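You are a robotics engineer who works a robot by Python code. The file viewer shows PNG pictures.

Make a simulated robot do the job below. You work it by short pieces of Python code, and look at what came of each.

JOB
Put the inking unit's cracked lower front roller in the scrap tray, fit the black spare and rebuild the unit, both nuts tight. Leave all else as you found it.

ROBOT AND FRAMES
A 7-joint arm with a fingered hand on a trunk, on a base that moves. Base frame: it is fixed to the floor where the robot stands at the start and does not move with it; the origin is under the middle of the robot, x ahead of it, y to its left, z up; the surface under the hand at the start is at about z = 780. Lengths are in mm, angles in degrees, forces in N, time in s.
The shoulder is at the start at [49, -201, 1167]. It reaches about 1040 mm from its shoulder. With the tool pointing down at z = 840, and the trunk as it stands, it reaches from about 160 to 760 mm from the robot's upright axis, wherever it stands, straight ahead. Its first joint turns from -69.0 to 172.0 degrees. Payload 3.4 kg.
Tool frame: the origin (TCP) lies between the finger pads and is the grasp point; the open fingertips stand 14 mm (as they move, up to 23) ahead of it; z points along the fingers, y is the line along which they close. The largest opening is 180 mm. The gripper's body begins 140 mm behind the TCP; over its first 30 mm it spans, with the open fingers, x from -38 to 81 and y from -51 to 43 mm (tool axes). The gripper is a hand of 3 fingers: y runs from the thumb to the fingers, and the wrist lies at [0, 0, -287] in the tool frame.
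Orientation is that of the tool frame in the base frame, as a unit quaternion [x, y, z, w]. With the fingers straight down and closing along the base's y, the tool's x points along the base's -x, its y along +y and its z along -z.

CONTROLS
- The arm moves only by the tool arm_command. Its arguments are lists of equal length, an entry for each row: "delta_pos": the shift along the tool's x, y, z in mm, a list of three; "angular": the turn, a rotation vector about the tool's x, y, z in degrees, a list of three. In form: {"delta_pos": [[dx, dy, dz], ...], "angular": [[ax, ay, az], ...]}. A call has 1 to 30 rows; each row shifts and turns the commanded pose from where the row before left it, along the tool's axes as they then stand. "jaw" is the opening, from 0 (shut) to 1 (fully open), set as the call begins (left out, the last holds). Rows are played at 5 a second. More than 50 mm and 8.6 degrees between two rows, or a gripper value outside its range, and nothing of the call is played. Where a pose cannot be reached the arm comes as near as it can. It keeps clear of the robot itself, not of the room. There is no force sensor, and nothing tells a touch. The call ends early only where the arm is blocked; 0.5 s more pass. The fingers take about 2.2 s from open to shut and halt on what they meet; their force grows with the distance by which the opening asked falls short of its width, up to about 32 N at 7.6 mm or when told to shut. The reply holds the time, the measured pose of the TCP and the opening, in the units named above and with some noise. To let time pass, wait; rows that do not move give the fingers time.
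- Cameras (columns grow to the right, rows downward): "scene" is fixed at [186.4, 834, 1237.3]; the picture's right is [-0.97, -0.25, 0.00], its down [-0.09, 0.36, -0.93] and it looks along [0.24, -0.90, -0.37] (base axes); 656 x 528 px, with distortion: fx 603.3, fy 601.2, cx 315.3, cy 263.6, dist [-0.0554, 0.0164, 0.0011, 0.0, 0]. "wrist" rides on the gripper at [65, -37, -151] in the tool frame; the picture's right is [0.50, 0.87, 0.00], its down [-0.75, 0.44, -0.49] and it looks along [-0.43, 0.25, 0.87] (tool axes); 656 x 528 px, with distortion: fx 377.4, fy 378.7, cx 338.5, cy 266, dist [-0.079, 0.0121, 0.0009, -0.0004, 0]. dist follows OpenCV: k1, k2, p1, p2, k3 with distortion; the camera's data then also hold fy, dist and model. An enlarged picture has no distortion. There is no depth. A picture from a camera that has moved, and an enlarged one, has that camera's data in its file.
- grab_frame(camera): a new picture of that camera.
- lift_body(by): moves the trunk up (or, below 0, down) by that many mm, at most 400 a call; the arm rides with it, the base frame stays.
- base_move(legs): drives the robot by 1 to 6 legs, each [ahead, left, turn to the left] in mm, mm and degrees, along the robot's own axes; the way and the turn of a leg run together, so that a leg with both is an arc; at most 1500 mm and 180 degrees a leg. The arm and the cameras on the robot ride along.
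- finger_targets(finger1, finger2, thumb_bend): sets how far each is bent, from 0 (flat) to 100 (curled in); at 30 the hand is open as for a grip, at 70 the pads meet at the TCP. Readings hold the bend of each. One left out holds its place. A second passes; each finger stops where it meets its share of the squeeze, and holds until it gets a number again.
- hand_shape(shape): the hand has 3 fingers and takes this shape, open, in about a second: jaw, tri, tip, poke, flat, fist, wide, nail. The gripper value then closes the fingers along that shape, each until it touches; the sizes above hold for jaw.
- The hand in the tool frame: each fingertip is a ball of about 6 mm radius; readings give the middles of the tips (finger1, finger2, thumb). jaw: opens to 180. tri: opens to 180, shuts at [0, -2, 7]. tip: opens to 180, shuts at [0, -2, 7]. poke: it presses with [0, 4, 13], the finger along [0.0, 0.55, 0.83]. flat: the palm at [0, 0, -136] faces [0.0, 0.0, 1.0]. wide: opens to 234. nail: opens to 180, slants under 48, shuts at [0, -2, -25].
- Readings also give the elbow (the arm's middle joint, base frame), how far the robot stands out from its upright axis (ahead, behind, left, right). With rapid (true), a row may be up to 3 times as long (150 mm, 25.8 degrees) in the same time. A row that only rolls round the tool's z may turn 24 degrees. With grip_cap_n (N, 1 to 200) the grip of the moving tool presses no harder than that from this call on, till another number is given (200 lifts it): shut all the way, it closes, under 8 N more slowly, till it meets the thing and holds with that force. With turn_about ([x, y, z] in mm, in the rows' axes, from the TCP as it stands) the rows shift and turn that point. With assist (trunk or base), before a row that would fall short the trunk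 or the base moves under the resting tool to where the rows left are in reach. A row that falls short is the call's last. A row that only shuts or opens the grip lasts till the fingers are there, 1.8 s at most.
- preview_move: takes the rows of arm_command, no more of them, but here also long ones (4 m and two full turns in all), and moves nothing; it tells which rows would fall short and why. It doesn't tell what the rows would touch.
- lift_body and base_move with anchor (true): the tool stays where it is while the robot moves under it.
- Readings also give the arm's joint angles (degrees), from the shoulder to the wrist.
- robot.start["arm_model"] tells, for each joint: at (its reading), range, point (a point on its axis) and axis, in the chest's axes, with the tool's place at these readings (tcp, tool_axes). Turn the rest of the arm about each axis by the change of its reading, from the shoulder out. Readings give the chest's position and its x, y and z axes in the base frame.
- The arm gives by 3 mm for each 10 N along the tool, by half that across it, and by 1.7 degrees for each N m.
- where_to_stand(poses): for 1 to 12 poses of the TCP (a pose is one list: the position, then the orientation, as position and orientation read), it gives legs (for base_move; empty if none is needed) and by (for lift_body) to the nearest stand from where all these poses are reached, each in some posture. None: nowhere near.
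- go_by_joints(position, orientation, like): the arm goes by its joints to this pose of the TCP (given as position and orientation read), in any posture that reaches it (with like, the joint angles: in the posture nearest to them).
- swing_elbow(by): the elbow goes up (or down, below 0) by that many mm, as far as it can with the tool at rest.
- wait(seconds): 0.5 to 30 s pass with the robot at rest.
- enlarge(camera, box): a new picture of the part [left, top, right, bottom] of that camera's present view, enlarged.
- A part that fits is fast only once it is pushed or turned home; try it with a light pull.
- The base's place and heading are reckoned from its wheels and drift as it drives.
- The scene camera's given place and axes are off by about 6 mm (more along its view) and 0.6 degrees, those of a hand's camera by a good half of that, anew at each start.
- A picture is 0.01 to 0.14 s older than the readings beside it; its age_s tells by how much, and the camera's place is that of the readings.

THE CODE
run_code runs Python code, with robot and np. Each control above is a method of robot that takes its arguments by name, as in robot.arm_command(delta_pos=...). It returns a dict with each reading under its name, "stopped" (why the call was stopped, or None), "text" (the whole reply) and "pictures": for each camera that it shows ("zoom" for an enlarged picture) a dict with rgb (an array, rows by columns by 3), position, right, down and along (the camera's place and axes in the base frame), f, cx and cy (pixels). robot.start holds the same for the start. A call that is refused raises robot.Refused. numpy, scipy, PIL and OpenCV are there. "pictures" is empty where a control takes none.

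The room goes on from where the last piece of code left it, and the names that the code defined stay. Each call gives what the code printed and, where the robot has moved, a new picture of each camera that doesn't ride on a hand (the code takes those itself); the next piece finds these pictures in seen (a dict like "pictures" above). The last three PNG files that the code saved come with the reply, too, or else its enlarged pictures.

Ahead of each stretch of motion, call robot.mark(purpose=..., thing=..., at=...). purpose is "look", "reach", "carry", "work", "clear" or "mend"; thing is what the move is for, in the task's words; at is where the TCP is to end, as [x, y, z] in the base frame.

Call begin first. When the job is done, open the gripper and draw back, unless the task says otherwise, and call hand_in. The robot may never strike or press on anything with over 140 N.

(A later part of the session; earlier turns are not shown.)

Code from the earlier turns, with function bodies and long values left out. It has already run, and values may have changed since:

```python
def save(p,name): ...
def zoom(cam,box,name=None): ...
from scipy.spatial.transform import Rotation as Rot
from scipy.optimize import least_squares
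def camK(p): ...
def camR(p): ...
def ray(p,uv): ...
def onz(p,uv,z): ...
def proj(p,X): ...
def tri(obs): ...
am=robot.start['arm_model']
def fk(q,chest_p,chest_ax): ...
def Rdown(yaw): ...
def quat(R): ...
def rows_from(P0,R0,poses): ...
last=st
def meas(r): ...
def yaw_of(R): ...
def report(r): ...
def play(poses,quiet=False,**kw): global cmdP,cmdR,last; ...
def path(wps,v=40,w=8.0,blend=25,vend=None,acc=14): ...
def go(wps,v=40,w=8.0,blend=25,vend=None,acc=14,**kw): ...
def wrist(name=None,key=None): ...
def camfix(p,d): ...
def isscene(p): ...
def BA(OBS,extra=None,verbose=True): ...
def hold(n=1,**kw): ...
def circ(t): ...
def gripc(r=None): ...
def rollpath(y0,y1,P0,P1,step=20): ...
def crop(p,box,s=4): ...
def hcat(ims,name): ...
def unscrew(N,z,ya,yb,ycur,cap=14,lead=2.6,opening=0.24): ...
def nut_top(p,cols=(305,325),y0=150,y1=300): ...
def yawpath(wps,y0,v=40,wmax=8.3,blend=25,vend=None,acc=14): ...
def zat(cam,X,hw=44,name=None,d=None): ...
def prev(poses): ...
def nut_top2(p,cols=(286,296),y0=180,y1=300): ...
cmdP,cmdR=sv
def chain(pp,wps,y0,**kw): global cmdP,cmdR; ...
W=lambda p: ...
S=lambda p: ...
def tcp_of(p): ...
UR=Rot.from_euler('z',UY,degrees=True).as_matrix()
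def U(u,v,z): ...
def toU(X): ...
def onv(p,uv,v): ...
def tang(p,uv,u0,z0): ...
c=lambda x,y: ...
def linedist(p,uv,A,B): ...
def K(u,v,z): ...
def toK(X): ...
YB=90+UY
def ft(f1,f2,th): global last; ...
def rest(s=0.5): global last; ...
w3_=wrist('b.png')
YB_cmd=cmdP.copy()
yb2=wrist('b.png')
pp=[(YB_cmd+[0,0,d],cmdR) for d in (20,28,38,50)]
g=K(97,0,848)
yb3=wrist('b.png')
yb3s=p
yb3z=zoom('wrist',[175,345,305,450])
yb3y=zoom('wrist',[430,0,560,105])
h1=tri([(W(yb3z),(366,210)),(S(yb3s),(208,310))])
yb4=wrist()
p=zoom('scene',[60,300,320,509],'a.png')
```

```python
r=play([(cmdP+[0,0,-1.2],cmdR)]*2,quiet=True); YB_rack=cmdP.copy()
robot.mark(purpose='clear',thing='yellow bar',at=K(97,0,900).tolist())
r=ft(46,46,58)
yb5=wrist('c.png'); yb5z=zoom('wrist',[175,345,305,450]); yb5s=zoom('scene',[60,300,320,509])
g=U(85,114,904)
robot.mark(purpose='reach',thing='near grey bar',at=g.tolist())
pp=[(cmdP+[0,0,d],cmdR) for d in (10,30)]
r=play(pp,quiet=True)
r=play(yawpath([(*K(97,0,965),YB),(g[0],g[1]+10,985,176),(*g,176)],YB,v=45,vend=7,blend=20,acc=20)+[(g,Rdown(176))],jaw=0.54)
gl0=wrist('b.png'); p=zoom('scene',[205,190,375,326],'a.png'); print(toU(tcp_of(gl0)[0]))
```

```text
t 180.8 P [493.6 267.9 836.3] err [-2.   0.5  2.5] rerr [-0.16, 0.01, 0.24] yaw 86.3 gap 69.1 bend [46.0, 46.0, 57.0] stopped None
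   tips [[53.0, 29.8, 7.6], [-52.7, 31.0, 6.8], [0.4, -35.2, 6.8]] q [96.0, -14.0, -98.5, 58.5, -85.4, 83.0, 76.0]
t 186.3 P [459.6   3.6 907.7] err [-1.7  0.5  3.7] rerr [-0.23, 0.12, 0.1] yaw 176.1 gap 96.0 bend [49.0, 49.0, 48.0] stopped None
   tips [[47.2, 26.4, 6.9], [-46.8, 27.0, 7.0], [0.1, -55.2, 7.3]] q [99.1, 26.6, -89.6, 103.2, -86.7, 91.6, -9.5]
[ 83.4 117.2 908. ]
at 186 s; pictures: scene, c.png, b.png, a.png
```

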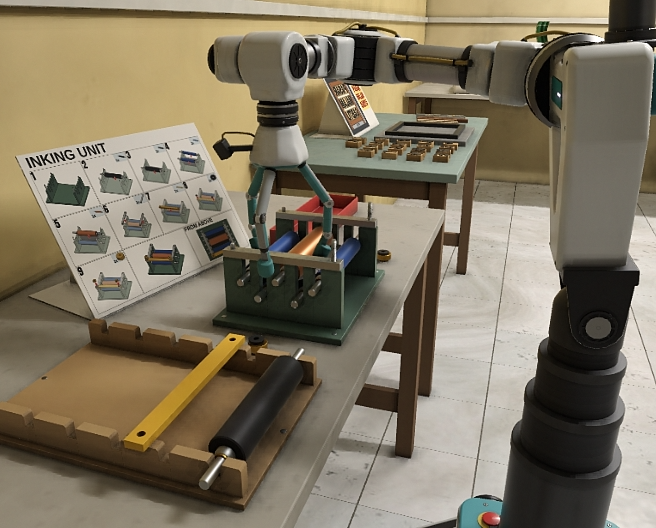

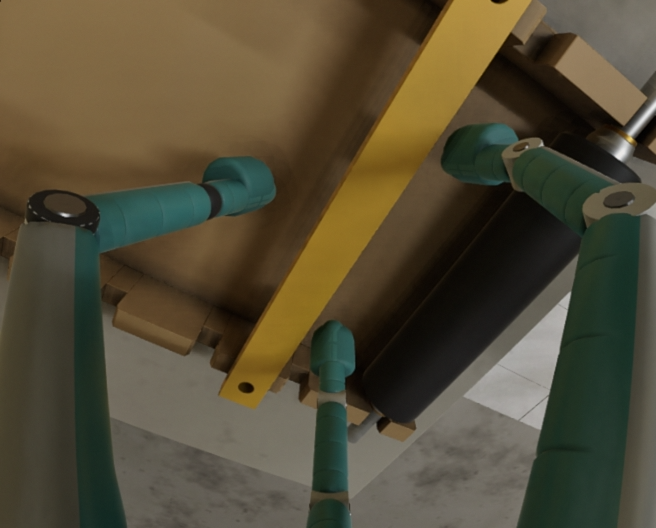

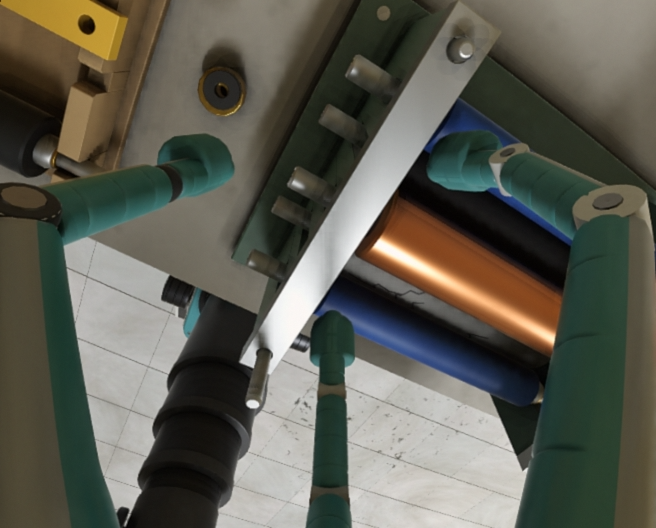

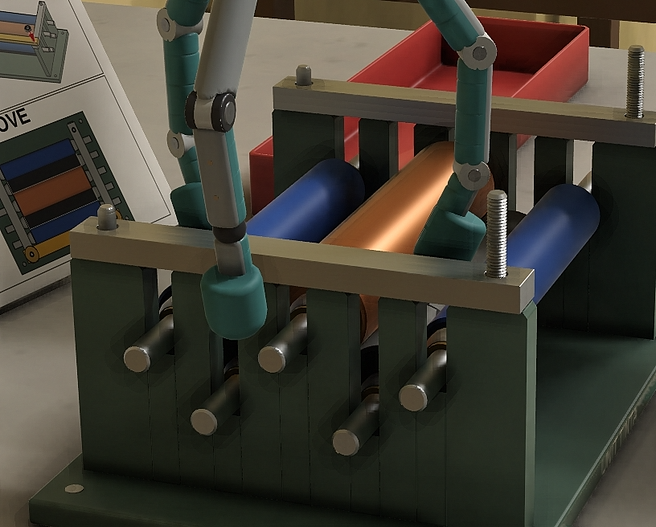

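```python
r=play([(cmdP+[0.8,-0.3,-1.4],cmdR)]*2,quiet=True)
r=ft(56,56,78); r=rest(1.0)
gl1=wrist('b.png'); GL_cmd=cmdP.copy(); print(toU(tcp_of(gl1)[0]))
BOXA=[200,320,330,425];BOXB=[400,0,530,105]
gl1a=zoom('wrist',BOXA);gl1b=zoom('wrist',BOXB);hcat([crop(p,(0,0,656,527),1) for p in (gl1a,gl1b)],'c.png')
```

```text
t 188.1 P [460.3   2.8 904.8] err [-1.8 -0.   2.2] rerr [-0.23, 0.12, 0.1] yaw 176.1 gap 29.5 bend [56.0, 55.0, 66.0] stopped None
   tips [[33.1, 20.8, 6.6], [-32.6, 19.7, 8.0], [-0.8, -8.2, 3.9]] q [98.9, 26.7, -89.7, 103.2, -86.9, 91.5, -9.7]
t 189.1 P [460.1   2.3 905. ] err [-2.  -0.5  2.4] rerr [-0.23, 0.01, 0.1] yaw 176.1 gap 28.5 bend [56.0, 56.0, 67.0] stopped None
   tips [[32.7, 19.0, 7.9], [-32.0, 18.6, 7.9], [0.0, -8.4, 4.6]] q [98.9, 26.8, -89.7, 103.2, -87.0, 91.5, -9.6]
[ 83.4 114.6 907.1]
at 189 s; pictures: scene, b.png, c.png
```

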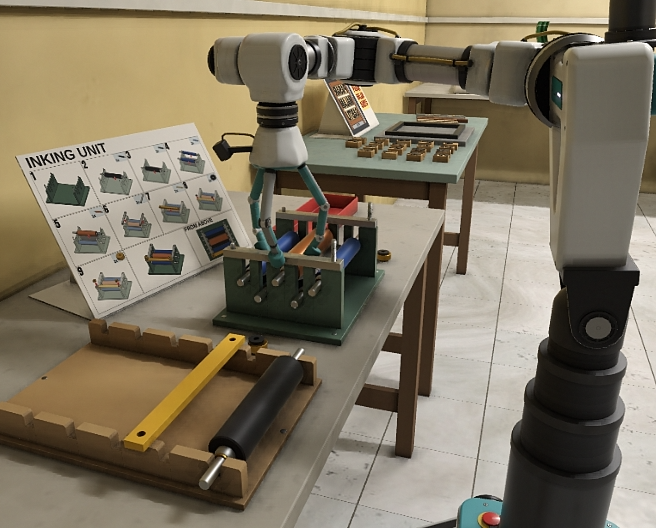

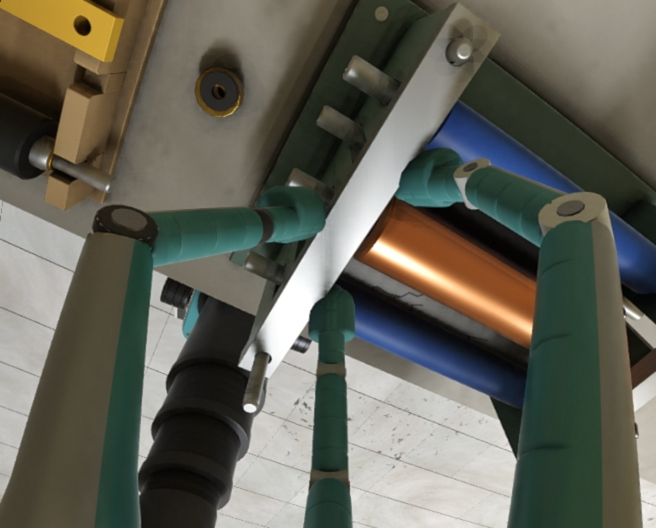

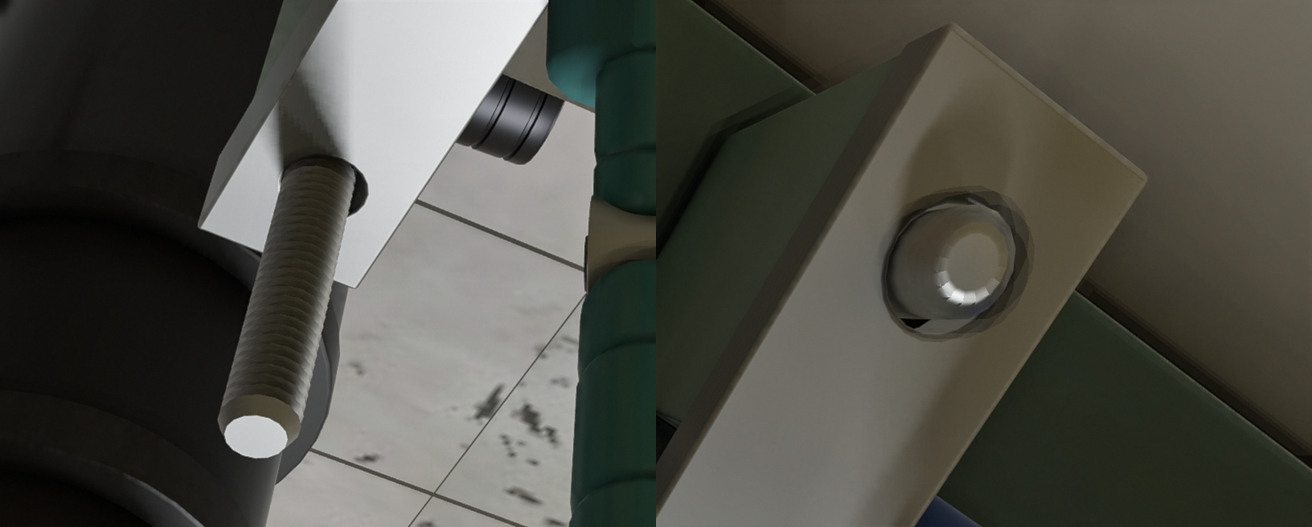

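```python
robot.mark(purpose='carry',thing='near grey bar',at=[640,67,796])
r=play([(cmdP+[0,0,d],cmdR) for d in (3,8,14)])
gl2=wrist('b.png'); p=zoom('scene',[205,190,375,326],'a.png'); print(toU(tcp_of(gl2)[0]))
```

```text
t 190.2 P [462.    4.3 920.1] err [-0.1  1.5  3.5] rerr [-0.23, 0.12, 0.1] yaw 176.1 gap 28.6 bend [56.0, 56.0, 67.0] stopped None
   tips [[32.7, 19.0, 7.9], [-32.0, 18.6, 7.9], [0.0, -8.4, 4.6]] q [99.9, 26.6, -88.8, 102.9, -85.7, 92.6, -9.7]
[ 84.6 115.5 920.6]
at 190 s; pictures: scene, b.png, a.png
```

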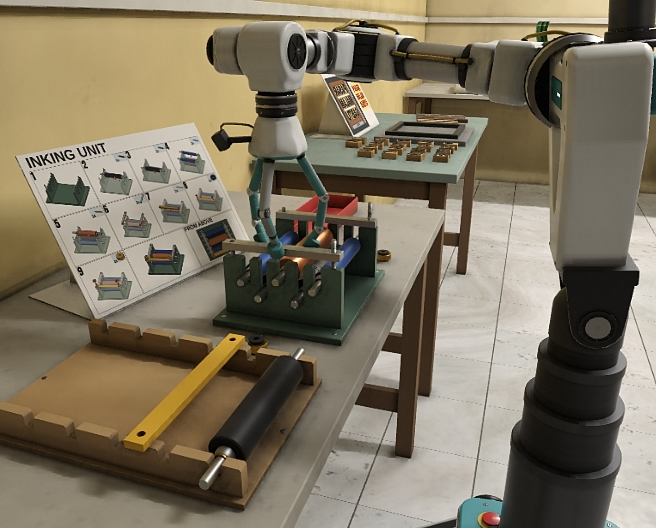

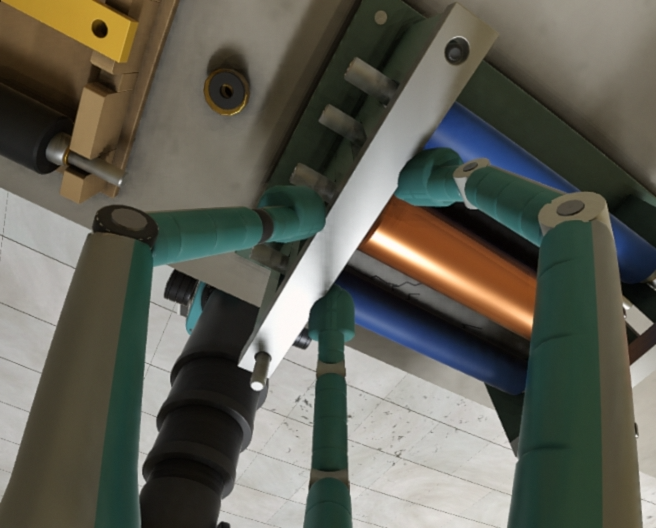

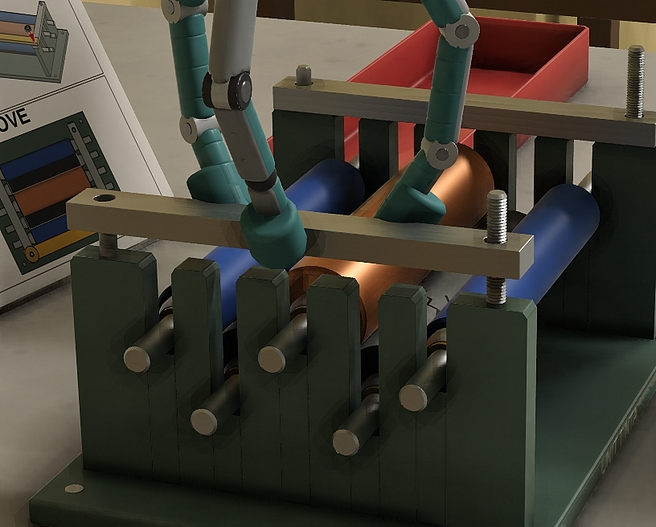

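```python
r=play([(GL_cmd+[0,0,d],cmdR) for d in (21,30,40,50,56)],quiet=True)
gl3=wrist();gl3a=zoom('wrist',BOXA);gl3b=zoom('wrist',BOXB);gl3s=zoom('scene',[205,190,375,326]);hcat([crop(p,(0,0,656,527),1) for p in (gl3a,gl3b)],'c.png')
g=np.array([640,67,806.])
r=play(yawpath([(540,65,970,176),(g[0],g[1],960,176),(*g,176)],176,v=40,vend=8,blend=25)+[(g,Rdown(176))])
w=wrist('b.png'); p=zat('scene',[640,63,790],hw=90,name='a.png'); print(tcp_of(w)[0])
```

```text
t 194.8 P [641.5  65.7 808.8] err [ 1.5 -1.3  2.8] rerr [-0.0, -0.11, 0.1] yaw 176.1 gap 28.6 bend [56.0, 56.0, 67.0] stopped None
   tips [[32.6, 19.2, 7.1], [-32.5, 17.9, 6.9], [-0.7, -9.8, 5.9]] q [91.1, 8.0, -93.0, 57.7, -92.3, 84.5, -36.2]
[639.7  69.4 809.3]
at 195 s; pictures: scene, c.png, b.png, a.png
```

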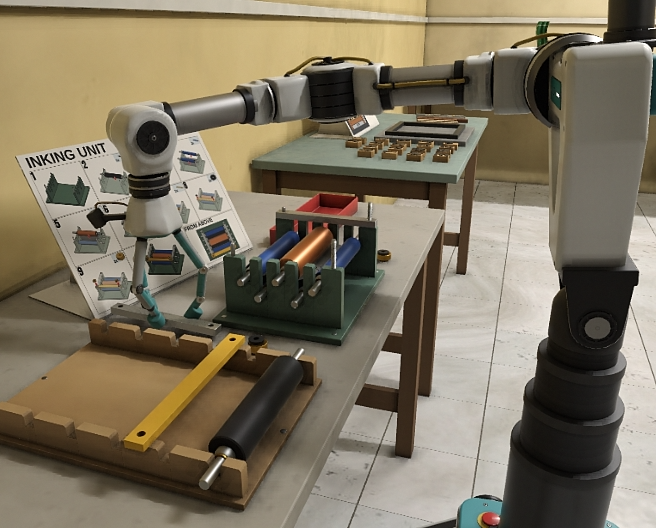

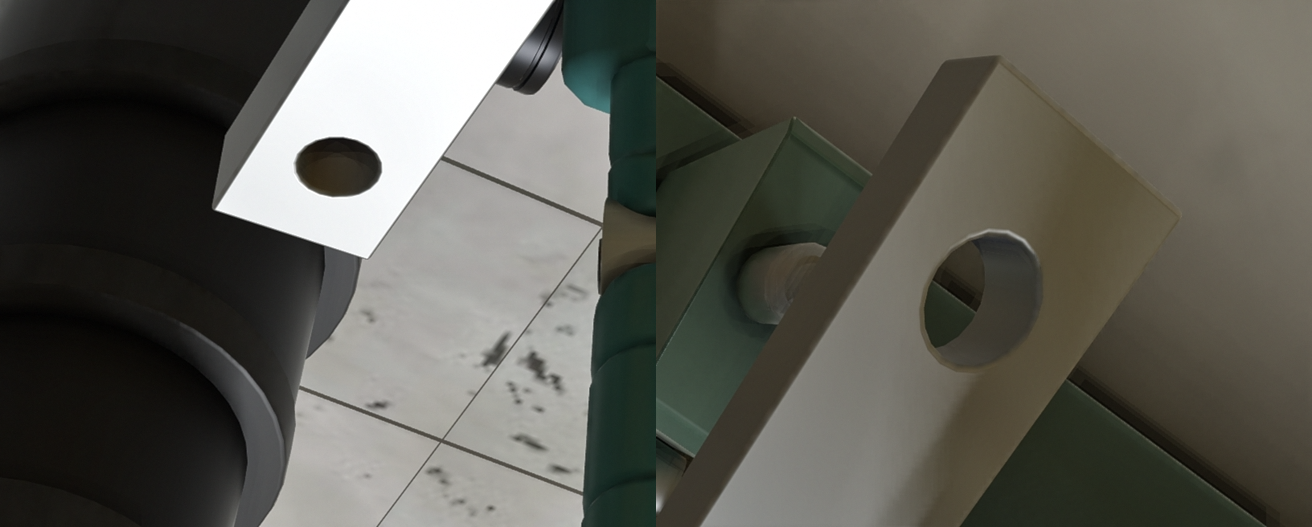

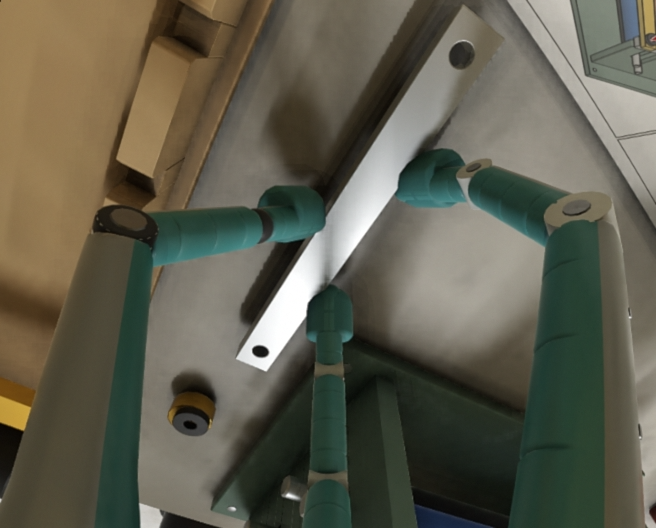

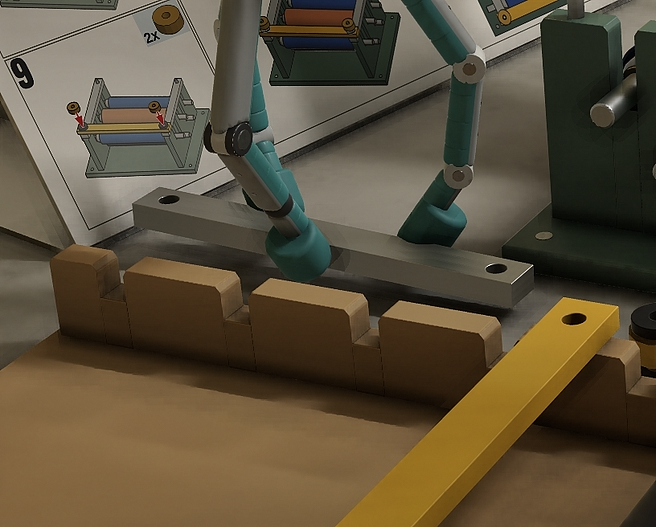

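```python
r=play([(np.r_[cmdP[:2],z],cmdR) for z in (800,795.5,793,792.5,792.5)])
gl4=wrist('b.png'); p=zat('scene',[640,63,790],hw=90,name='a.png'); print(tcp_of(gl4)[0]);gl4a=zoom('wrist',BOXA);gl4b=zoom('wrist',BOXB)
```

```text
t 195.9 P [641.8  67.4 795.5] err [1.8 0.4 3. ] rerr [-0.11, 0.0, 0.1] yaw 176.1 gap 28.8 bend [56.0, 56.0, 67.0] stopped None
   tips [[32.6, 19.2, 7.1], [-33.3, 17.6, 6.3], [-0.7, -9.8, 5.9]] q [90.1, 7.8, -93.3, 57.1, -92.7, 83.6, -36.5]
[639.7  69.2 795.9]
at 196 s; pictures: scene, b.png, a.png
```

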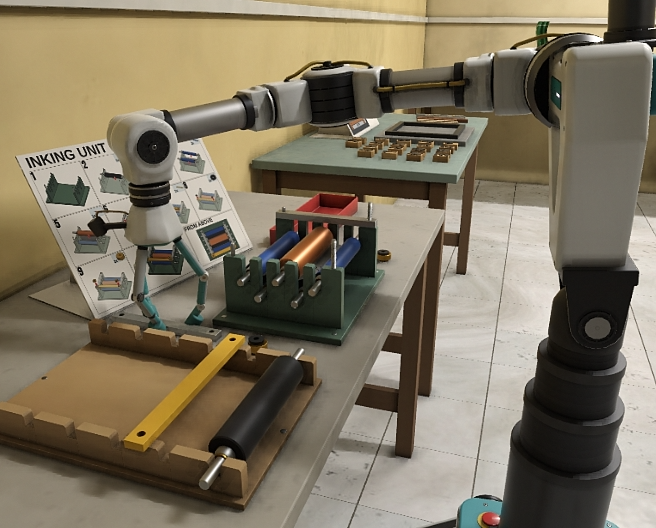

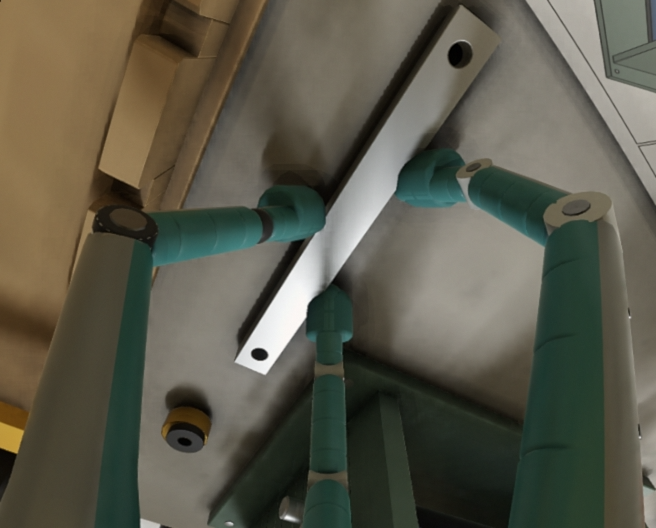

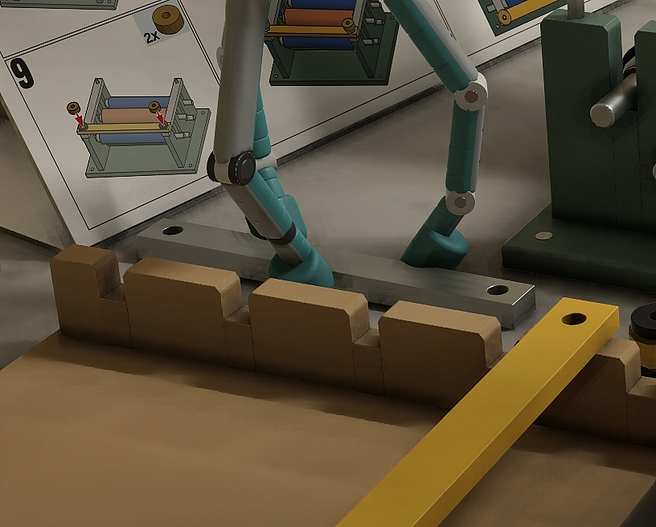

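```python
GL_tab=cmdP.copy()
robot.mark(purpose='clear',thing='near grey bar',at=[640,67,900])
r=ft(51,51,61)
gl5=wrist('c.png');gl5a=zoom('wrist',BOXA);gl5b=zoom('wrist',BOXB)
g=U(85,-115,903)
robot.mark(purpose='reach',thing='far grey bar',at=g.tolist())
r=play([(cmdP+[0,0,d],cmdR) for d in (10,32)],quiet=True)
pp=yawpath([(640,67,930,176),(590,20,1000,140),(g[0],g[1],985,-4),(*g,-4)],176,v=45,vend=7,blend=20,acc=20)+[(g,Rdown(-4))]
prev(pp[:30])
r=play(pp,jaw=0.54)
gr0=wrist('b.png'); p=zoom('scene',[250,160,400,280],'a.png'); print(toU(tcp_of(gr0)[0]))
```

```text
t 197.3 P [641.3  67.7 795.2] err [1.3 0.7 2.7] rerr [-0.12, -0.23, 0.1] yaw 176.1 gap 52.5 bend [51.0, 51.0, 61.0] stopped None
   tips [[43.4, 25.0, 7.9], [-42.3, 25.3, 6.8], [0.2, -27.1, 8.0]] q [90.1, 7.8, -93.4, 57.2, -92.8, 83.5, -36.3]
every row is in reach
t 204.2 P [ 443.9 -227.9  906.3] err [-1.5 -2.6  3.3] rerr [-0.11, 0.23, 0.33] yaw -3.7 gap 97.5 bend [49.0, 49.0, 49.0] stopped None
   tips [[47.2, 28.0, 8.0], [-46.6, 27.2, 7.8], [0.1, -55.0, 7.9]] q [106.1, 61.9, -98.1, 115.4, -85.3, 89.2, 146.8]
[  83.4 -117.2  904.6]
at 204 s; pictures: scene, c.png, b.png, a.png
```

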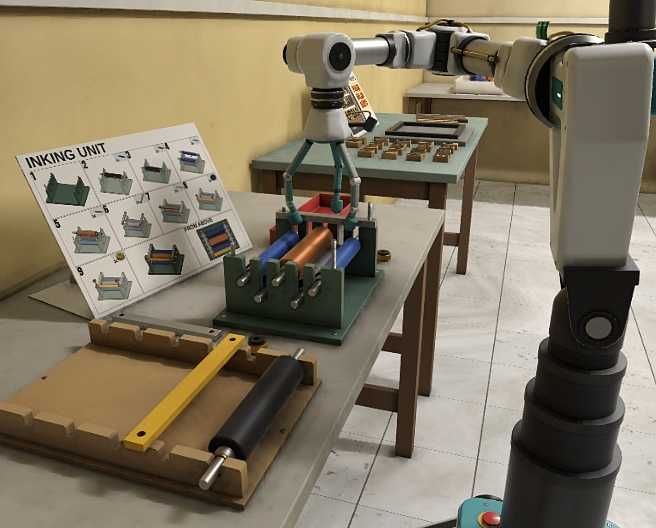

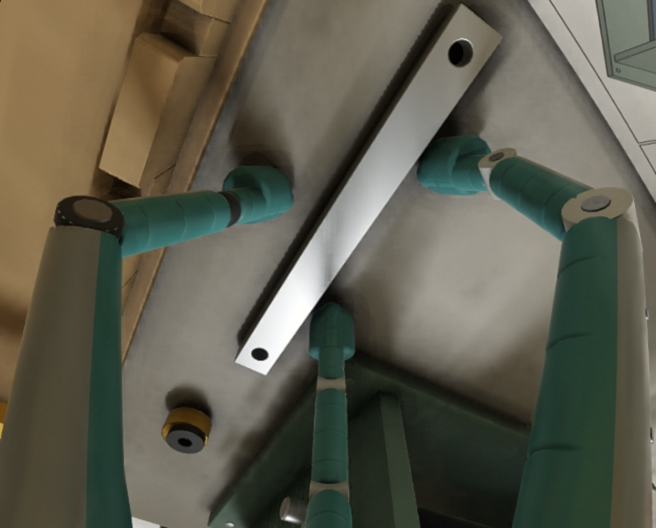

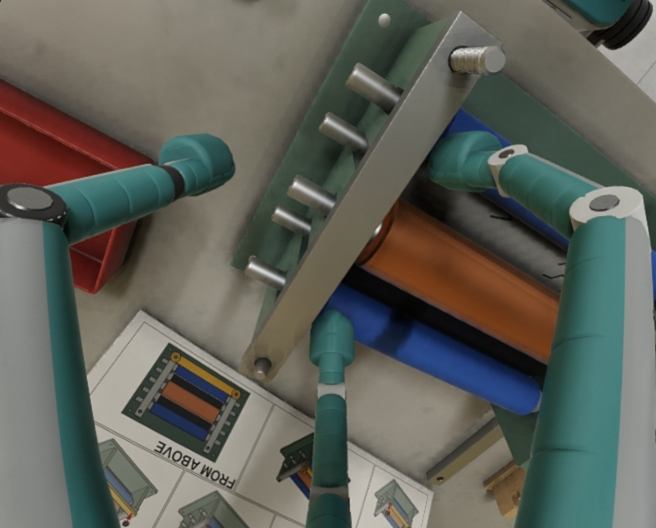

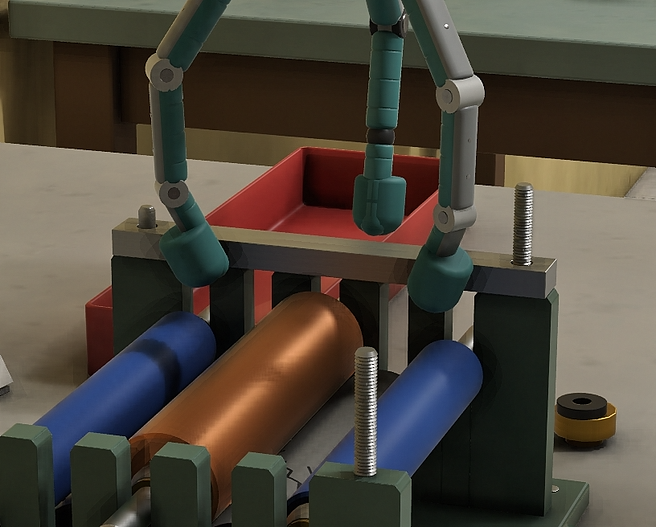

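```python
r=ft(57,57,78); r=rest(1.0)
gr1=wrist(); GR_cmd=cmdP.copy(); print(toU(tcp_of(gr1)[0]));gr1a=zoom('wrist',BOXA);gr1b=zoom('wrist',BOXB)
robot.mark(purpose='carry',thing='far grey bar',at=[394,-475,796])
r=play([(cmdP+[0,0,d],cmdR) for d in (3,8,14)])
gr2=wrist('b.png'); p=zoom('scene',[250,160,400,280],'a.png'); print(toU(tcp_of(gr2)[0]))
```

```text
t 205.5 P [ 444.9 -225.5  905.1] err [-0.5 -0.2  2.1] rerr [0.0, 0.11, 0.33] yaw -3.7 gap 26.8 bend [57.0, 57.0, 67.0] stopped None
   tips [[30.2, 19.2, 7.0], [-31.5, 18.8, 7.1], [0.3, -9.7, 5.3]] q [106.1, 62.0, -98.0, 115.5, -85.3, 89.1, 146.7]
t 206.5 P [ 445.1 -226.8  905.8] err [-0.3 -1.5  2.8] rerr [0.11, -0.0, 0.45] yaw -3.6 gap 32.1 bend [54.0, 56.0, 68.0] stopped None
   tips [[37.6, 20.1, 8.7], [-31.5, 21.2, 6.8], [0.4, -7.2, 5.3]] q [106.1, 62.0, -98.0, 115.5, -85.3, 89.2, 146.9]
[  83.1 -117.4  904.3]
t 207.7 P [ 444.2 -225.4  919.6] err [-1.2 -0.1  2.6] rerr [0.0, 0.11, 0.45] yaw -3.6 gap 32.1 bend [54.0, 58.0, 67.0] stopped None
   tips [[38.1, 18.8, 7.8], [-28.3, 19.1, 7.9], [-0.5, -8.9, 6.8]] q [107.2, 61.6, -97.0, 115.3, -83.9, 90.8, 147.0]
[  83.  -115.8  920.3]
at 208 s; pictures: scene, b.png, a.png
```

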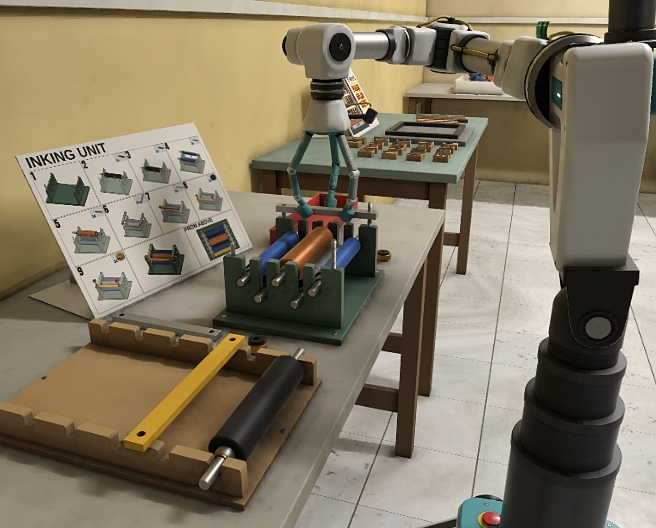

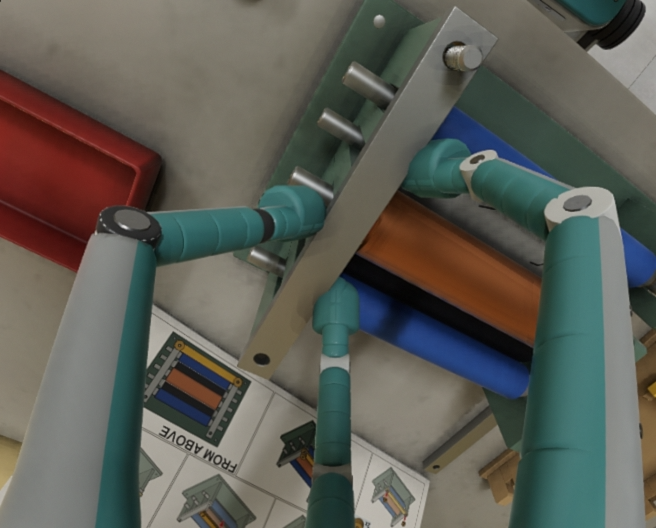

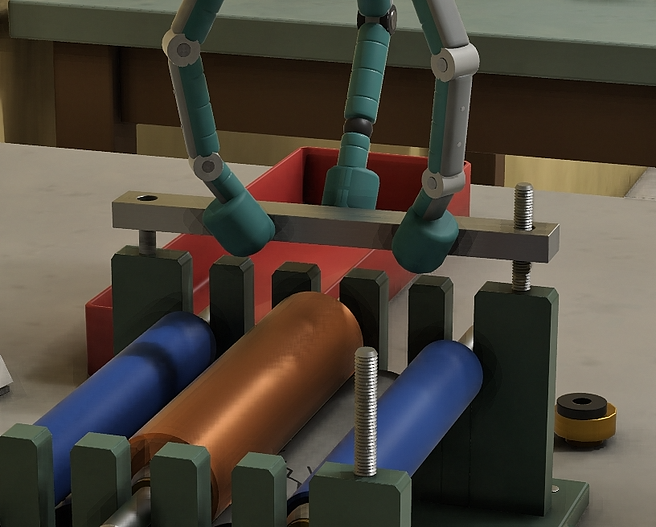

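```python
pp=[(GR_cmd+[0,0,d],cmdR) for d in (21,30,41,54,66)]
g=np.array([392,-480,806.])
pp=chain(pp,[(425,-330,975,30),(g[0],g[1],930,86),(*g,86)],-4,v=40,vend=8,blend=25,acc=20)+[(g,Rdown(86))]
prev(pp)
r=play(pp)
w=wrist('b.png'); print(tcp_of(w)[0])
```

```text
every row is in reach
t 212.4 P [ 391.6 -481.4  808.9] err [-0.4 -1.4  2.9] rerr [-0.09, -0.24, 0.11] yaw 86.1 gap 32.2 bend [54.0, 58.0, 67.0] stopped None
   tips [[38.1, 18.8, 7.8], [-28.3, 19.1, 7.9], [-0.5, -8.9, 6.8]] q [93.5, 93.7, -98.0, 106.6, -93.3, 80.2, 17.2]
[ 392.  -482.7  808.5]
at 212 s; pictures: scene, b.png
```

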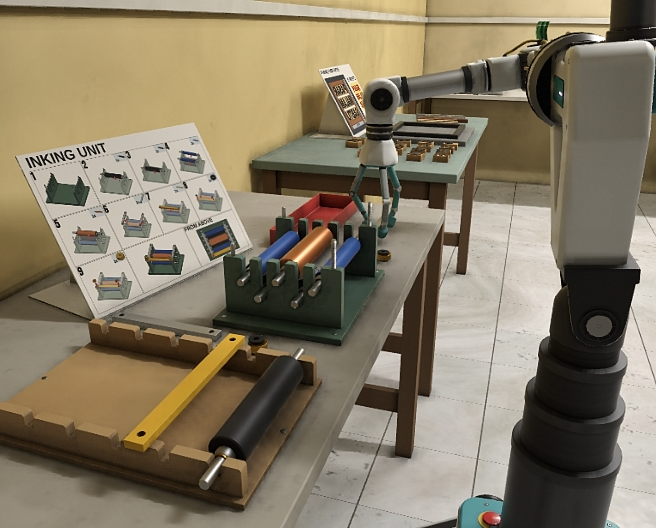

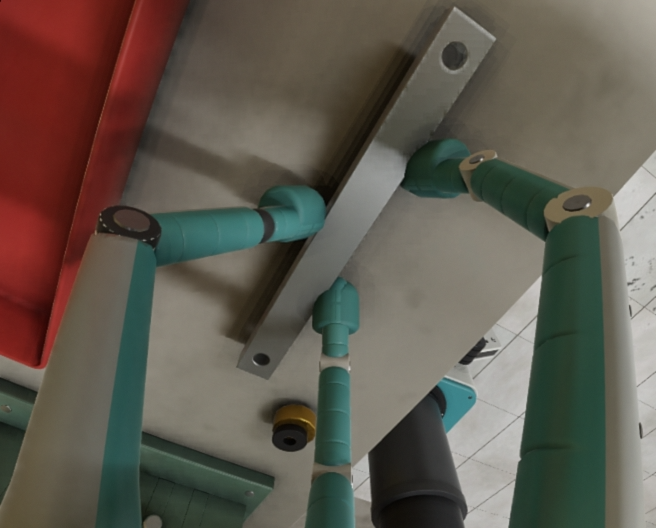

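```python
r=play([(np.r_[cmdP[:2],z],cmdR) for z in (800,795.5,792.6,792,792)])
gr4=wrist(); GR_tab=cmdP.copy()
robot.mark(purpose='clear',thing='far grey bar',at=[392,-480,900])
r=ft(50,50,61)
gr5=wrist('c.png');gr5a=zoom('wrist',BOXA);gr5b=zoom('wrist',BOXB)
def finger_spheres(rad,ang):
    er=np.array([np.cos(np.radians(ang)),np.sin(np.radians(ang)),0]);et=np.array([-er[1],er[0],0]);ez=np.array([0,0,1.])
    s=np.radians((96-rad)*0.58);ball=er*rad+7*ez
    up=er*np.sin(s)-ez*np.cos(s);out=er*np.cos(s)+ez*np.sin(s)
    Sx=[(ball,6)]
    for l in (0,4,8,12,16):
        for a in np.arange(0,360,30): Sx.append((ball+6*out+l*up+6*(np.cos(np.radians(a))*out+np.sin(np.radians(a))*et),6))
    J=ball+37*up;Sx.append((J,8))
    B=er*38-146*ez;d=J-B;L=np.linalg.norm(d);a=(80**2-52**2+L*L)/(2*L);h=np.sqrt(max(80**2-a*a,0))
    n=np.cross(et,d/L);n=n if n@er>0 else -n;Kn=B+d/L*a+n*h
    for t in np.linspace(0,1,7): Sx.append((J+(Kn-J)*t,8.5));Sx.append((Kn+(B-Kn)*t,10))
    return np.array([p for p,_ in Sx]),np.array([q for _,q in Sx])
def Rtilt(yaw,alpha):
    # wrist leans toward the robot by alpha about the rollers' axis
    return Rot.from_rotvec(-np.radians(alpha)*(UR@np.array([0,1.,0]))).as_matrix()@Rdown(yaw)
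def clear(P,R,rf,rt,cyls,frame=toU):
    res={}
    for nm,rad,ang in (('f',rf,30),('t',rt,-90)):
        X,q=finger_spheres(rad,ang);X=np.array([frame(x) for x in X@R.T+P])
        for cn,(u,z,rr) in cyls.items(): res[nm+'-'+cn]=round(float((np.hypot(X[:,0]-u,X[:,2]-z)-q-rr).min()),1)
        res[nm+'-low']=round(float((X[:,2]-q).min()),1)
    return res
CY=dict(fb=(25,859,16),fk=(54,835.3,22),cu=(85,868,22),rk=(116,835.3,22),rb=(145,859,16))
def grasp_pose(axis,alpha,c,h,F=U):
    R=Rtilt(YB,alpha);return F(axis[0],0,axis[1])-R@np.array([0,c,7+h]),R
print(Rtilt(YB,30)[:,2])
for c,h,al in ((-6,4,0),(-6,6,0),(-6,5,4)):
    P,R=grasp_pose((85,868),al,c,h)
    for rf,rt in ((42,31),(52,36),(56,37)): print(c,h,al,rf,rt,clear(P,R,rf,rt,CY))
```

```text
t 213.5 P [ 391.3 -479.9  795. ] err [-0.7  0.1  3. ] rerr [-0.25, -0.07, 0.11] yaw 86.1 gap 32.2 bend [54.0, 58.0, 67.0] stopped None
   tips [[38.1, 18.8, 7.8], [-28.3, 19.1, 7.9], [-0.5, -8.9, 6.8]] q [92.2, 93.2, -98.8, 106.4, -93.9, 78.2, 17.5]
t 214.8 P [ 391.5 -479.6  794.7] err [-0.5  0.4  2.7] rerr [-0.17, -0.16, 0.11] yaw 86.1 gap 43.7 bend [54.0, 51.0, 61.0] stopped None
   tips [[36.1, 21.3, 7.6], [-41.9, 24.2, 6.5], [-0.1, -25.6, 6.2]] q [92.1, 93.1, -98.8, 106.2, -93.7, 78.1, 17.4]
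[ 0.5 -0.  -0.9]
-6 4 0 42 31 {'f-fb': 4.0, 'f-fk': 2.5, 'f-cu': -4.1, 'f-rk': 36.8, 'f-rb': 62.6, 'f-low': 859.8, 't-fb': 64.0, 't-fk': 39.0, 't-cu': -2.7, 't-rk': 1.6, 't-rb': 1.7, 't-low': 858.7}
-6 4 0 52 36 {'f-fb': -0.5, 'f-fk': 4.1, 'f-cu': 1.0, 'f-rk': 41.5, 'f-rb': 67.6, 'f-low': 860.8, 't-fb': 68.9, 't-fk': 43.2, 't-cu': 2.3, 't-rk': 3.1, 't-rb': -1.9, 't-low': 859.2}
-6 4 0 56 37 {'f-fb': -2.2, 'f-fk': 4.8, 'f-cu': 3.0, 'f-rk': 43.3, 'f-rb': 69.6, 'f-low': 861.3, 't-fb': 69.9, 't-fk': 44.0, 't-cu': 3.3, 't-rk': 3.6, 't-rb': -2.6, 't-low': 859.3}
-6 6 0 42 31 {'f-fb': 4.7, 'f-fk': 4.5, 'f-cu': -3.8, 'f-rk': 37.8, 'f-rb': 62.9, 'f-low': 861.8, 't-fb': 64.3, 't-fk': 40.1, 't-cu': -2.3, 't-rk': 3.6, 't-rb': 2.9, 't-low': 860.7}
-6 6 0 52 36 {'f-fb': 0.4, 'f-fk': 6.1, 'f-cu': 1.2, 'f-rk': 42.5, 'f-rb': 67.9, 'f-low': 862.8, 't-fb': 69.2, 't-fk': 44.2, 't-cu': 2.6, 't-rk': 5.1, 't-rb': -0.8, 't-low': 861.2}
-6 6 0 56 37 {'f-fb': -1.2, 'f-fk': 6.7, 'f-cu': 3.3, 'f-rk': 44.3, 'f-rb': 69.9, 'f-low': 863.3, 't-fb': 70.2, 't-fk': 45.1, 't-cu': 3.6, 't-rk': 5.5, 't-rb': -1.6, 't-low': 861.3}
-6 5 4 42 31 {'f-fb': 3.6, 'f-fk': 1.2, 'f-cu': -4.0, 'f-rk': 36.5, 'f-rb': 62.7, 'f-low': 858.5, 't-fb': 64.0, 't-fk': 40.2, 't-cu': -2.5, 't-rk': 5.0, 't-rb': 4.2, 't-low': 862.1}
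-6 5 4 52 36 {'f-fb': -1.2, 'f-fk': 2.6, 'f-cu': 1.1, 'f-rk': 41.0, 'f-rb': 67.7, 'f-low': 859.2, 't-fb': 69.0, 't-fk': 44.5, 't-cu': 2.4, 't-rk': 6.8, 't-rb': 0.4, 't-low': 862.9}
-6 5 4 56 37 {'f-fb': -3.1, 'f-fk': 3.2, 'f-cu': 3.1, 'f-rk': 42.9, 'f-rb': 69.7, 'f-low': 859.5, 't-fb': 70.0, 't-fk': 45.3, 't-cu': 3.4, 't-rk': 7.2, 't-rb': -0.4, 't-low': 863.1}
at 215 s; pictures: scene, c.png
```

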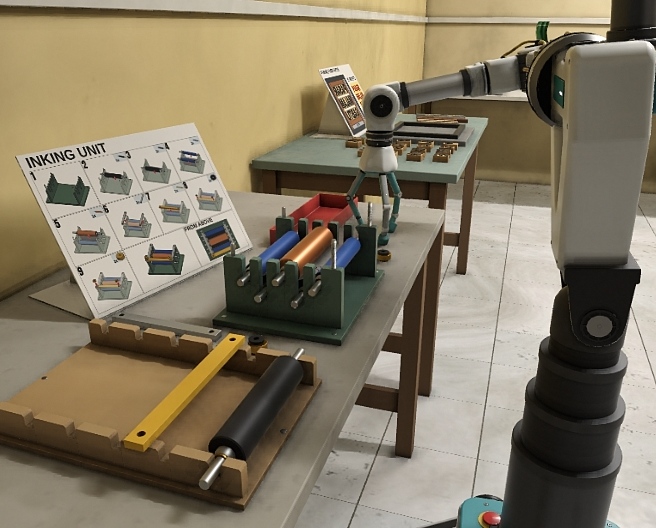

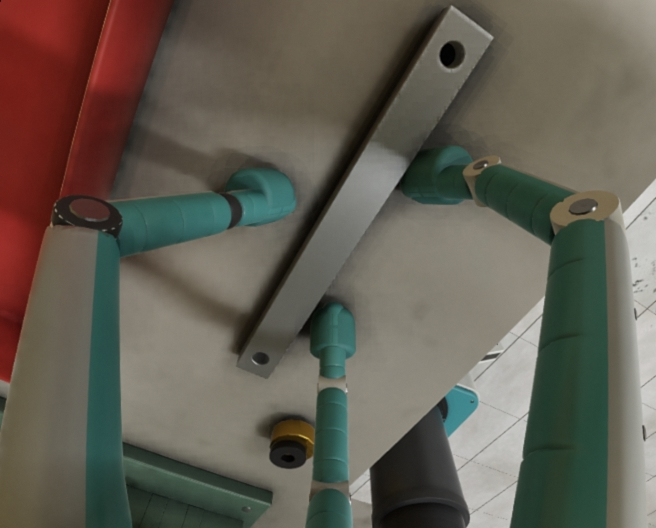

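```python
def show(d): return {k:v for k,v in d.items() if v<12 or 'low' in k}
for c,h,al in ((-12.5,4,0),(-12.5,5,2),(-12,4,3)):
    P,R=grasp_pose((85,868),al,c,h)
    for rf,rt in ((32,38),(42,42)): print('cu',c,h,al,rf,rt,show(clear(P,R,rf,rt,CY)))
CY2={k:v for k,v in CY.items() if k!='cu'}
for c,h,al in ((-8,0,25),(-8,0,30),(-8,-1,35)):
    P,R=grasp_pose((25,859),al,c,h)
    for rf,rt in ((30,28),(38,38)): print('fb',c,h,al,rf,rt,show(clear(P,R,rf,rt,CY2)))
CY3={k:v for k,v in CY2.items() if k!='fb'}
for c,h,al in ((-10,0,30),(-10,0,35),(-10,0,40)):
    P,R=grasp_pose((54,835.3),al,c,h)
    for rf,rt in ((36,36),(44,44)): print('fk',c,h,al,rf,rt,show(clear(P,R,rf,rt,CY3)))
up=(cmdP+[0,0,170],cmdR)
for nm,ax,al,F in (('cu',(85,868),2,U),('fb',(25,859),30,U),('fk',(54,835.3),37,U),('slot4',(180,817),2,K),('slot6',(300,817),25,K),('slot1',(0,817),15,K)):
    P,R=grasp_pose(ax,al,-10,0,F);print(nm,P);prev([up,(U(85,0,980),Rdown(YB)),(P+[0,0,110],R),(P,R)])
```

```text
cu -12.5 4 0 32 38 {'f-fb': 2.6, 'f-fk': 1.5, 'f-cu': -2.7, 'f-low': 858.8, 't-cu': -2.2, 't-rk': 2.4, 't-rb': 1.9, 't-low': 859.4}
cu -12.5 4 0 42 42 {'f-fb': -2.0, 'f-fk': 3.2, 'f-cu': 2.4, 'f-low': 859.8, 't-cu': 1.8, 't-rk': 3.7, 't-rb': -1.2, 't-low': 859.8}
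cu -12.5 5 2 32 38 {'f-fb': 2.5, 'f-fk': 1.4, 'f-cu': -2.6, 'f-low': 858.6, 't-cu': -2.0, 't-rk': 4.6, 't-rb': 3.4, 't-low': 861.6}
cu -12.5 5 2 42 42 {'f-fb': -2.2, 'f-fk': 3.0, 'f-cu': 2.5, 'f-low': 859.4, 't-cu': 1.9, 't-rk': 6.0, 't-rb': 0.2, 't-low': 862.2}
cu -12 4 3 32 38 {'f-fb': 2.3, 'f-fk': -0.2, 'f-cu': -3.2, 'f-low': 857.0, 't-cu': -1.7, 't-rk': 4.3, 't-rb': 2.8, 't-low': 861.2}
cu -12 4 3 42 42 {'f-fb': -2.3, 'f-fk': 1.3, 'f-cu': 1.9, 'f-low': 857.8, 't-cu': 2.3, 't-rk': 5.9, 't-rb': -0.4, 't-low': 861.9}
fb -8 0 25 30 28 {'f-fb': -2.2, 'f-low': 834.0, 't-fb': -2.0, 't-fk': 1.2, 't-low': 858.5}
fb -8 0 25 38 38 {'f-fb': 1.8, 'f-low': 832.9, 't-fb': 8.0, 't-fk': 7.7, 't-low': 863.9}
fb -8 0 30 30 28 {'f-fb': -2.2, 'f-low': 832.0, 't-fb': -2.0, 't-fk': 3.7, 't-low': 861.0}
fb -8 0 30 38 38 {'f-fb': 1.8, 'f-low': 830.5, 't-fb': 8.0, 't-fk': 10.4, 't-low': 867.2}
fb -8 -1 35 30 28 {'f-fb': -2.1, 'f-low': 829.3, 't-fb': -2.0, 't-fk': 5.4, 't-low': 862.7}
fb -8 -1 35 38 38 {'f-fb': 1.9, 'f-low': 827.5, 't-fb': 8.0, 't-low': 869.4}
fk -10 0 30 36 36 {'f-fk': -3.2, 'f-low': 806.2, 't-fk': -2.0, 't-rk': 2.0, 't-low': 841.3}
fk -10 0 30 44 44 {'f-fk': 0.8, 'f-low': 804.7, 't-fk': 6.0, 't-rk': -1.3, 't-low': 846.3}
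fk -10 0 35 36 36 {'f-fk': -3.2, 'f-low': 803.9, 't-fk': -2.0, 't-rk': 4.4, 't-low': 844.2}
fk -10 0 35 44 44 {'f-fk': 0.8, 'f-low': 802.1, 't-fk': 6.0, 't-rk': 2.2, 't-low': 848.8}
fk -10 0 40 36 36 {'f-fk': -3.2, 'f-low': 801.8, 't-fk': -2.0, 't-rk': 7.0, 't-low': 846.0}
fk -10 0 40 44 44 {'f-fk': 0.8, 'f-low': 799.6, 't-fk': 6.0, 't-rk': 6.0, 't-low': 851.2}
cu [ 443.2 -109.9  874.6]
every row is in reach
fb [ 381.4 -105.6  860.1]
would fall short: row 4 (row 4: joint 4 at its end (1 is at the shoulder); short by 109.0 mm and 1.0 degrees; the last pose is in reach with the trunk moved by 50.0 mm; with assist the robot looks for a place from which the rows are in reach)
fk [ 410.3 -107.6  834.9]
would fall short: row 3, 4 (row 3: joint 4 at its end (1 is at the shoulder); short by 6.0 mm and 4.0 degrees; the last pose is in reach with the trunk moved by 50.0 mm; with assist the robot looks for a place from which the rows are in reach)
slot4 [568.1 262.3 823.6]
every row is in reach
slot6 [686.1 253.9 819.1]
every row is in reach
slot1 [387.4 275.1 821.2]
every row is in reach
at 215 s; pictures: scene
```

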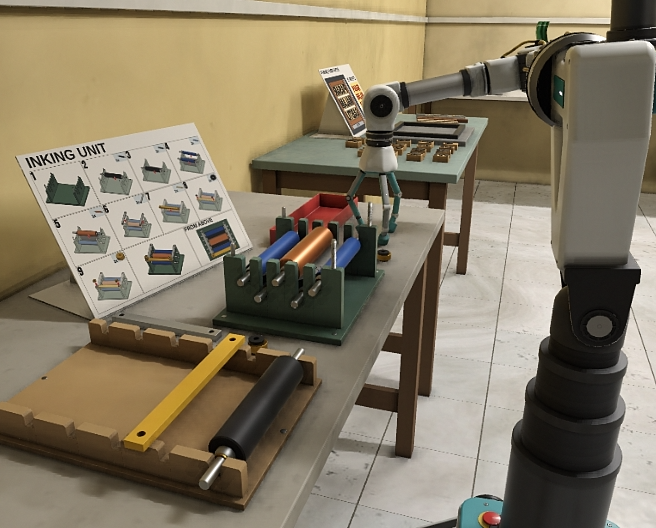

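```python
LIM=np.array(am['range'])
def ik(P,R,q0,dz):
    cp=np.array(last['chest position'])+[0,0,dz];ca=last['chest axes']
    def f(q):
        p,r,e=fk(q,cp,ca)
        return np.r_[p-P,Rot.from_matrix(r@R.T).as_rotvec()*300,(q-q0)*0.003]
    s=least_squares(f,np.clip(q0,LIM[:,0]+1,LIM[:,1]-1),bounds=(LIM[:,0],LIM[:,1]));return s.x,np.linalg.norm(s.fun[:6])
qa=np.array([102.6,46.0,-91.9,125.0,-84.5,90.1,82.7]);qb=np.array([96,-14,-98.5,58.5,-85.4,83,76.])
for dz in (100,140):
    print('trunk',dz)
    for nm,ax,al,F,q0 in (('fb',(25,859),28,U,qa),('fb+45',(25,904),20,U,qa),('fb+100',(25,959),10,U,qa),('fk',(54,835.3),37,U,qa),('fk+70',(54,905),25,U,qa),('slot4',(180,817),2,K,qb),('slot4 up',(180,900),2,K,qb),('slot6',(300,817),25,K,qb),('slot1',(0,817),15,K,qb),('yellow',(90,829),0,K,qb)):
        P,R=grasp_pose(ax,al,-10,0,F);q,e=ik(P,R,q0,dz);print('  ',nm,q,round(e,1))
```

```text
trunk 100
   fb [  84.2   40.1 -104.2  140.5 -138.8   92.   107.8] 0.0
   fb+45 [  92.    43.   -99.5  137.7 -120.1   87.7  100.9] 0.0
   fb+100 [ 99.1  45.5 -95.3 131.  -99.8  86.4  90.1] 0.0
   fk [  80.2   38.4 -109.   139.  -154.4   94.3  110.3] 0.0
   fk+70 [  91.9   43.  -100.   137.  -125.6   88.   100.7] 0.0
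   slot4 [  84.7  -21.  -103.5   32.8  -89.3   75.5   59.1] 0.0
   slot4 up [  92.4  -18.6 -100.2   39.3  -86.5   81.2   62. ] 0.0
   slot6 [  80.2  -23.   -92.5   27.4 -122.1   66.3   62.3] 0.0
   slot1 [  90.9  -20.4 -109.8   77.3 -105.3   75.3  106.8] 0.0
   yellow [  87.4  -16.  -103.9   54.8  -89.7   76.2   75.6] 0.0
trunk 140
   fb [  79.9   39.7 -107.   137.4 -145.1   89.8  107.8] 0.0
   fb+45 [  87.5   42.5 -102.2  135.9 -126.6   85.9  101.2] 0.0
   fb+100 [  95.1   45.   -98.1  130.5 -105.6   84.1   90.8] 0.0
   fk [  76.2   37.7 -111.7  135.1 -159.9   91.7  110.8] 0.0
   fk+70 [  87.4   42.4 -102.7  135.1 -131.9   86.2  101.2] 0.0
   slot4 [  80.3  -23.  -104.2   27.1  -91.    73.    56.2] 0.0
   slot4 up [  88.8  -19.5 -101.8   36.9  -87.9   78.4   61. ] 0.0
   slot6 [  69.6  -23.   -68.2   27.6 -150.    67.8   57.8] 4.7
   slot1 [  86.9  -21.3 -112.7   74.2 -108.    73.   106.6] 0.0
   yellow [  83.7  -17.  -105.9   51.4  -91.3   73.6   74.2] 0.0
at 215 s; pictures: none, as the robot has not moved
```

```python
r=play([(cmdP+[-2,0,6],cmdR),(cmdP+[-2,0,20],cmdR)],quiet=True)
e0=meas(last)[0]-cmdP
r=robot.lift_body(by=90);last=r;print(r['text'])
cmdP=cmdP+[0,0,90]
report(r)
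```

```text
t: 217.4
position: [390.2, -479.4, 903.4]
orientation: [-0.683, 0.731, -0.002, 0.0]
finger_gap: 52.8
shape: fingers
bend: [50.0, 50.0, 61.0]
fingertips: [[44.4, 25.5, 8.4], [-44.8, 26.0, 6.7], [0.3, -25.3, 7.0]]
joint angles: [58.6, 90.8, -67.0, 103.9, -92.4, 80.2, 17.3]
elbow: [54.7, -587.8, 1255.7]
trunk travel left (down, up): [-364.0, 178.0]
robot x, y, heading: [-0.0, -0.5, 0.0]
stands out: [467.0, 259.0, 241.0, 656.0]
chest position: [10.9, -7.7, 1259.1]
chest axes: [[0.9996, 0.0002, -0.0297], [0.0, 1.0, 0.0063], [0.0297, -0.0063, 0.9995]]
t 217.4 P [ 390.2 -479.4  903.4] err [0.2 0.6 1.4] rerr [-0.17, -0.16, 0.11] yaw 86.1 gap 52.8 bend [50.0, 50.0, 61.0] stopped None
   tips [[44.4, 25.5, 8.4], [-44.8, 26.0, 6.7], [0.3, -25.3, 7.0]] q [58.6, 90.8, -67.0, 103.9, -92.4, 80.2, 17.3]
at 217 s; pictures: scene
```

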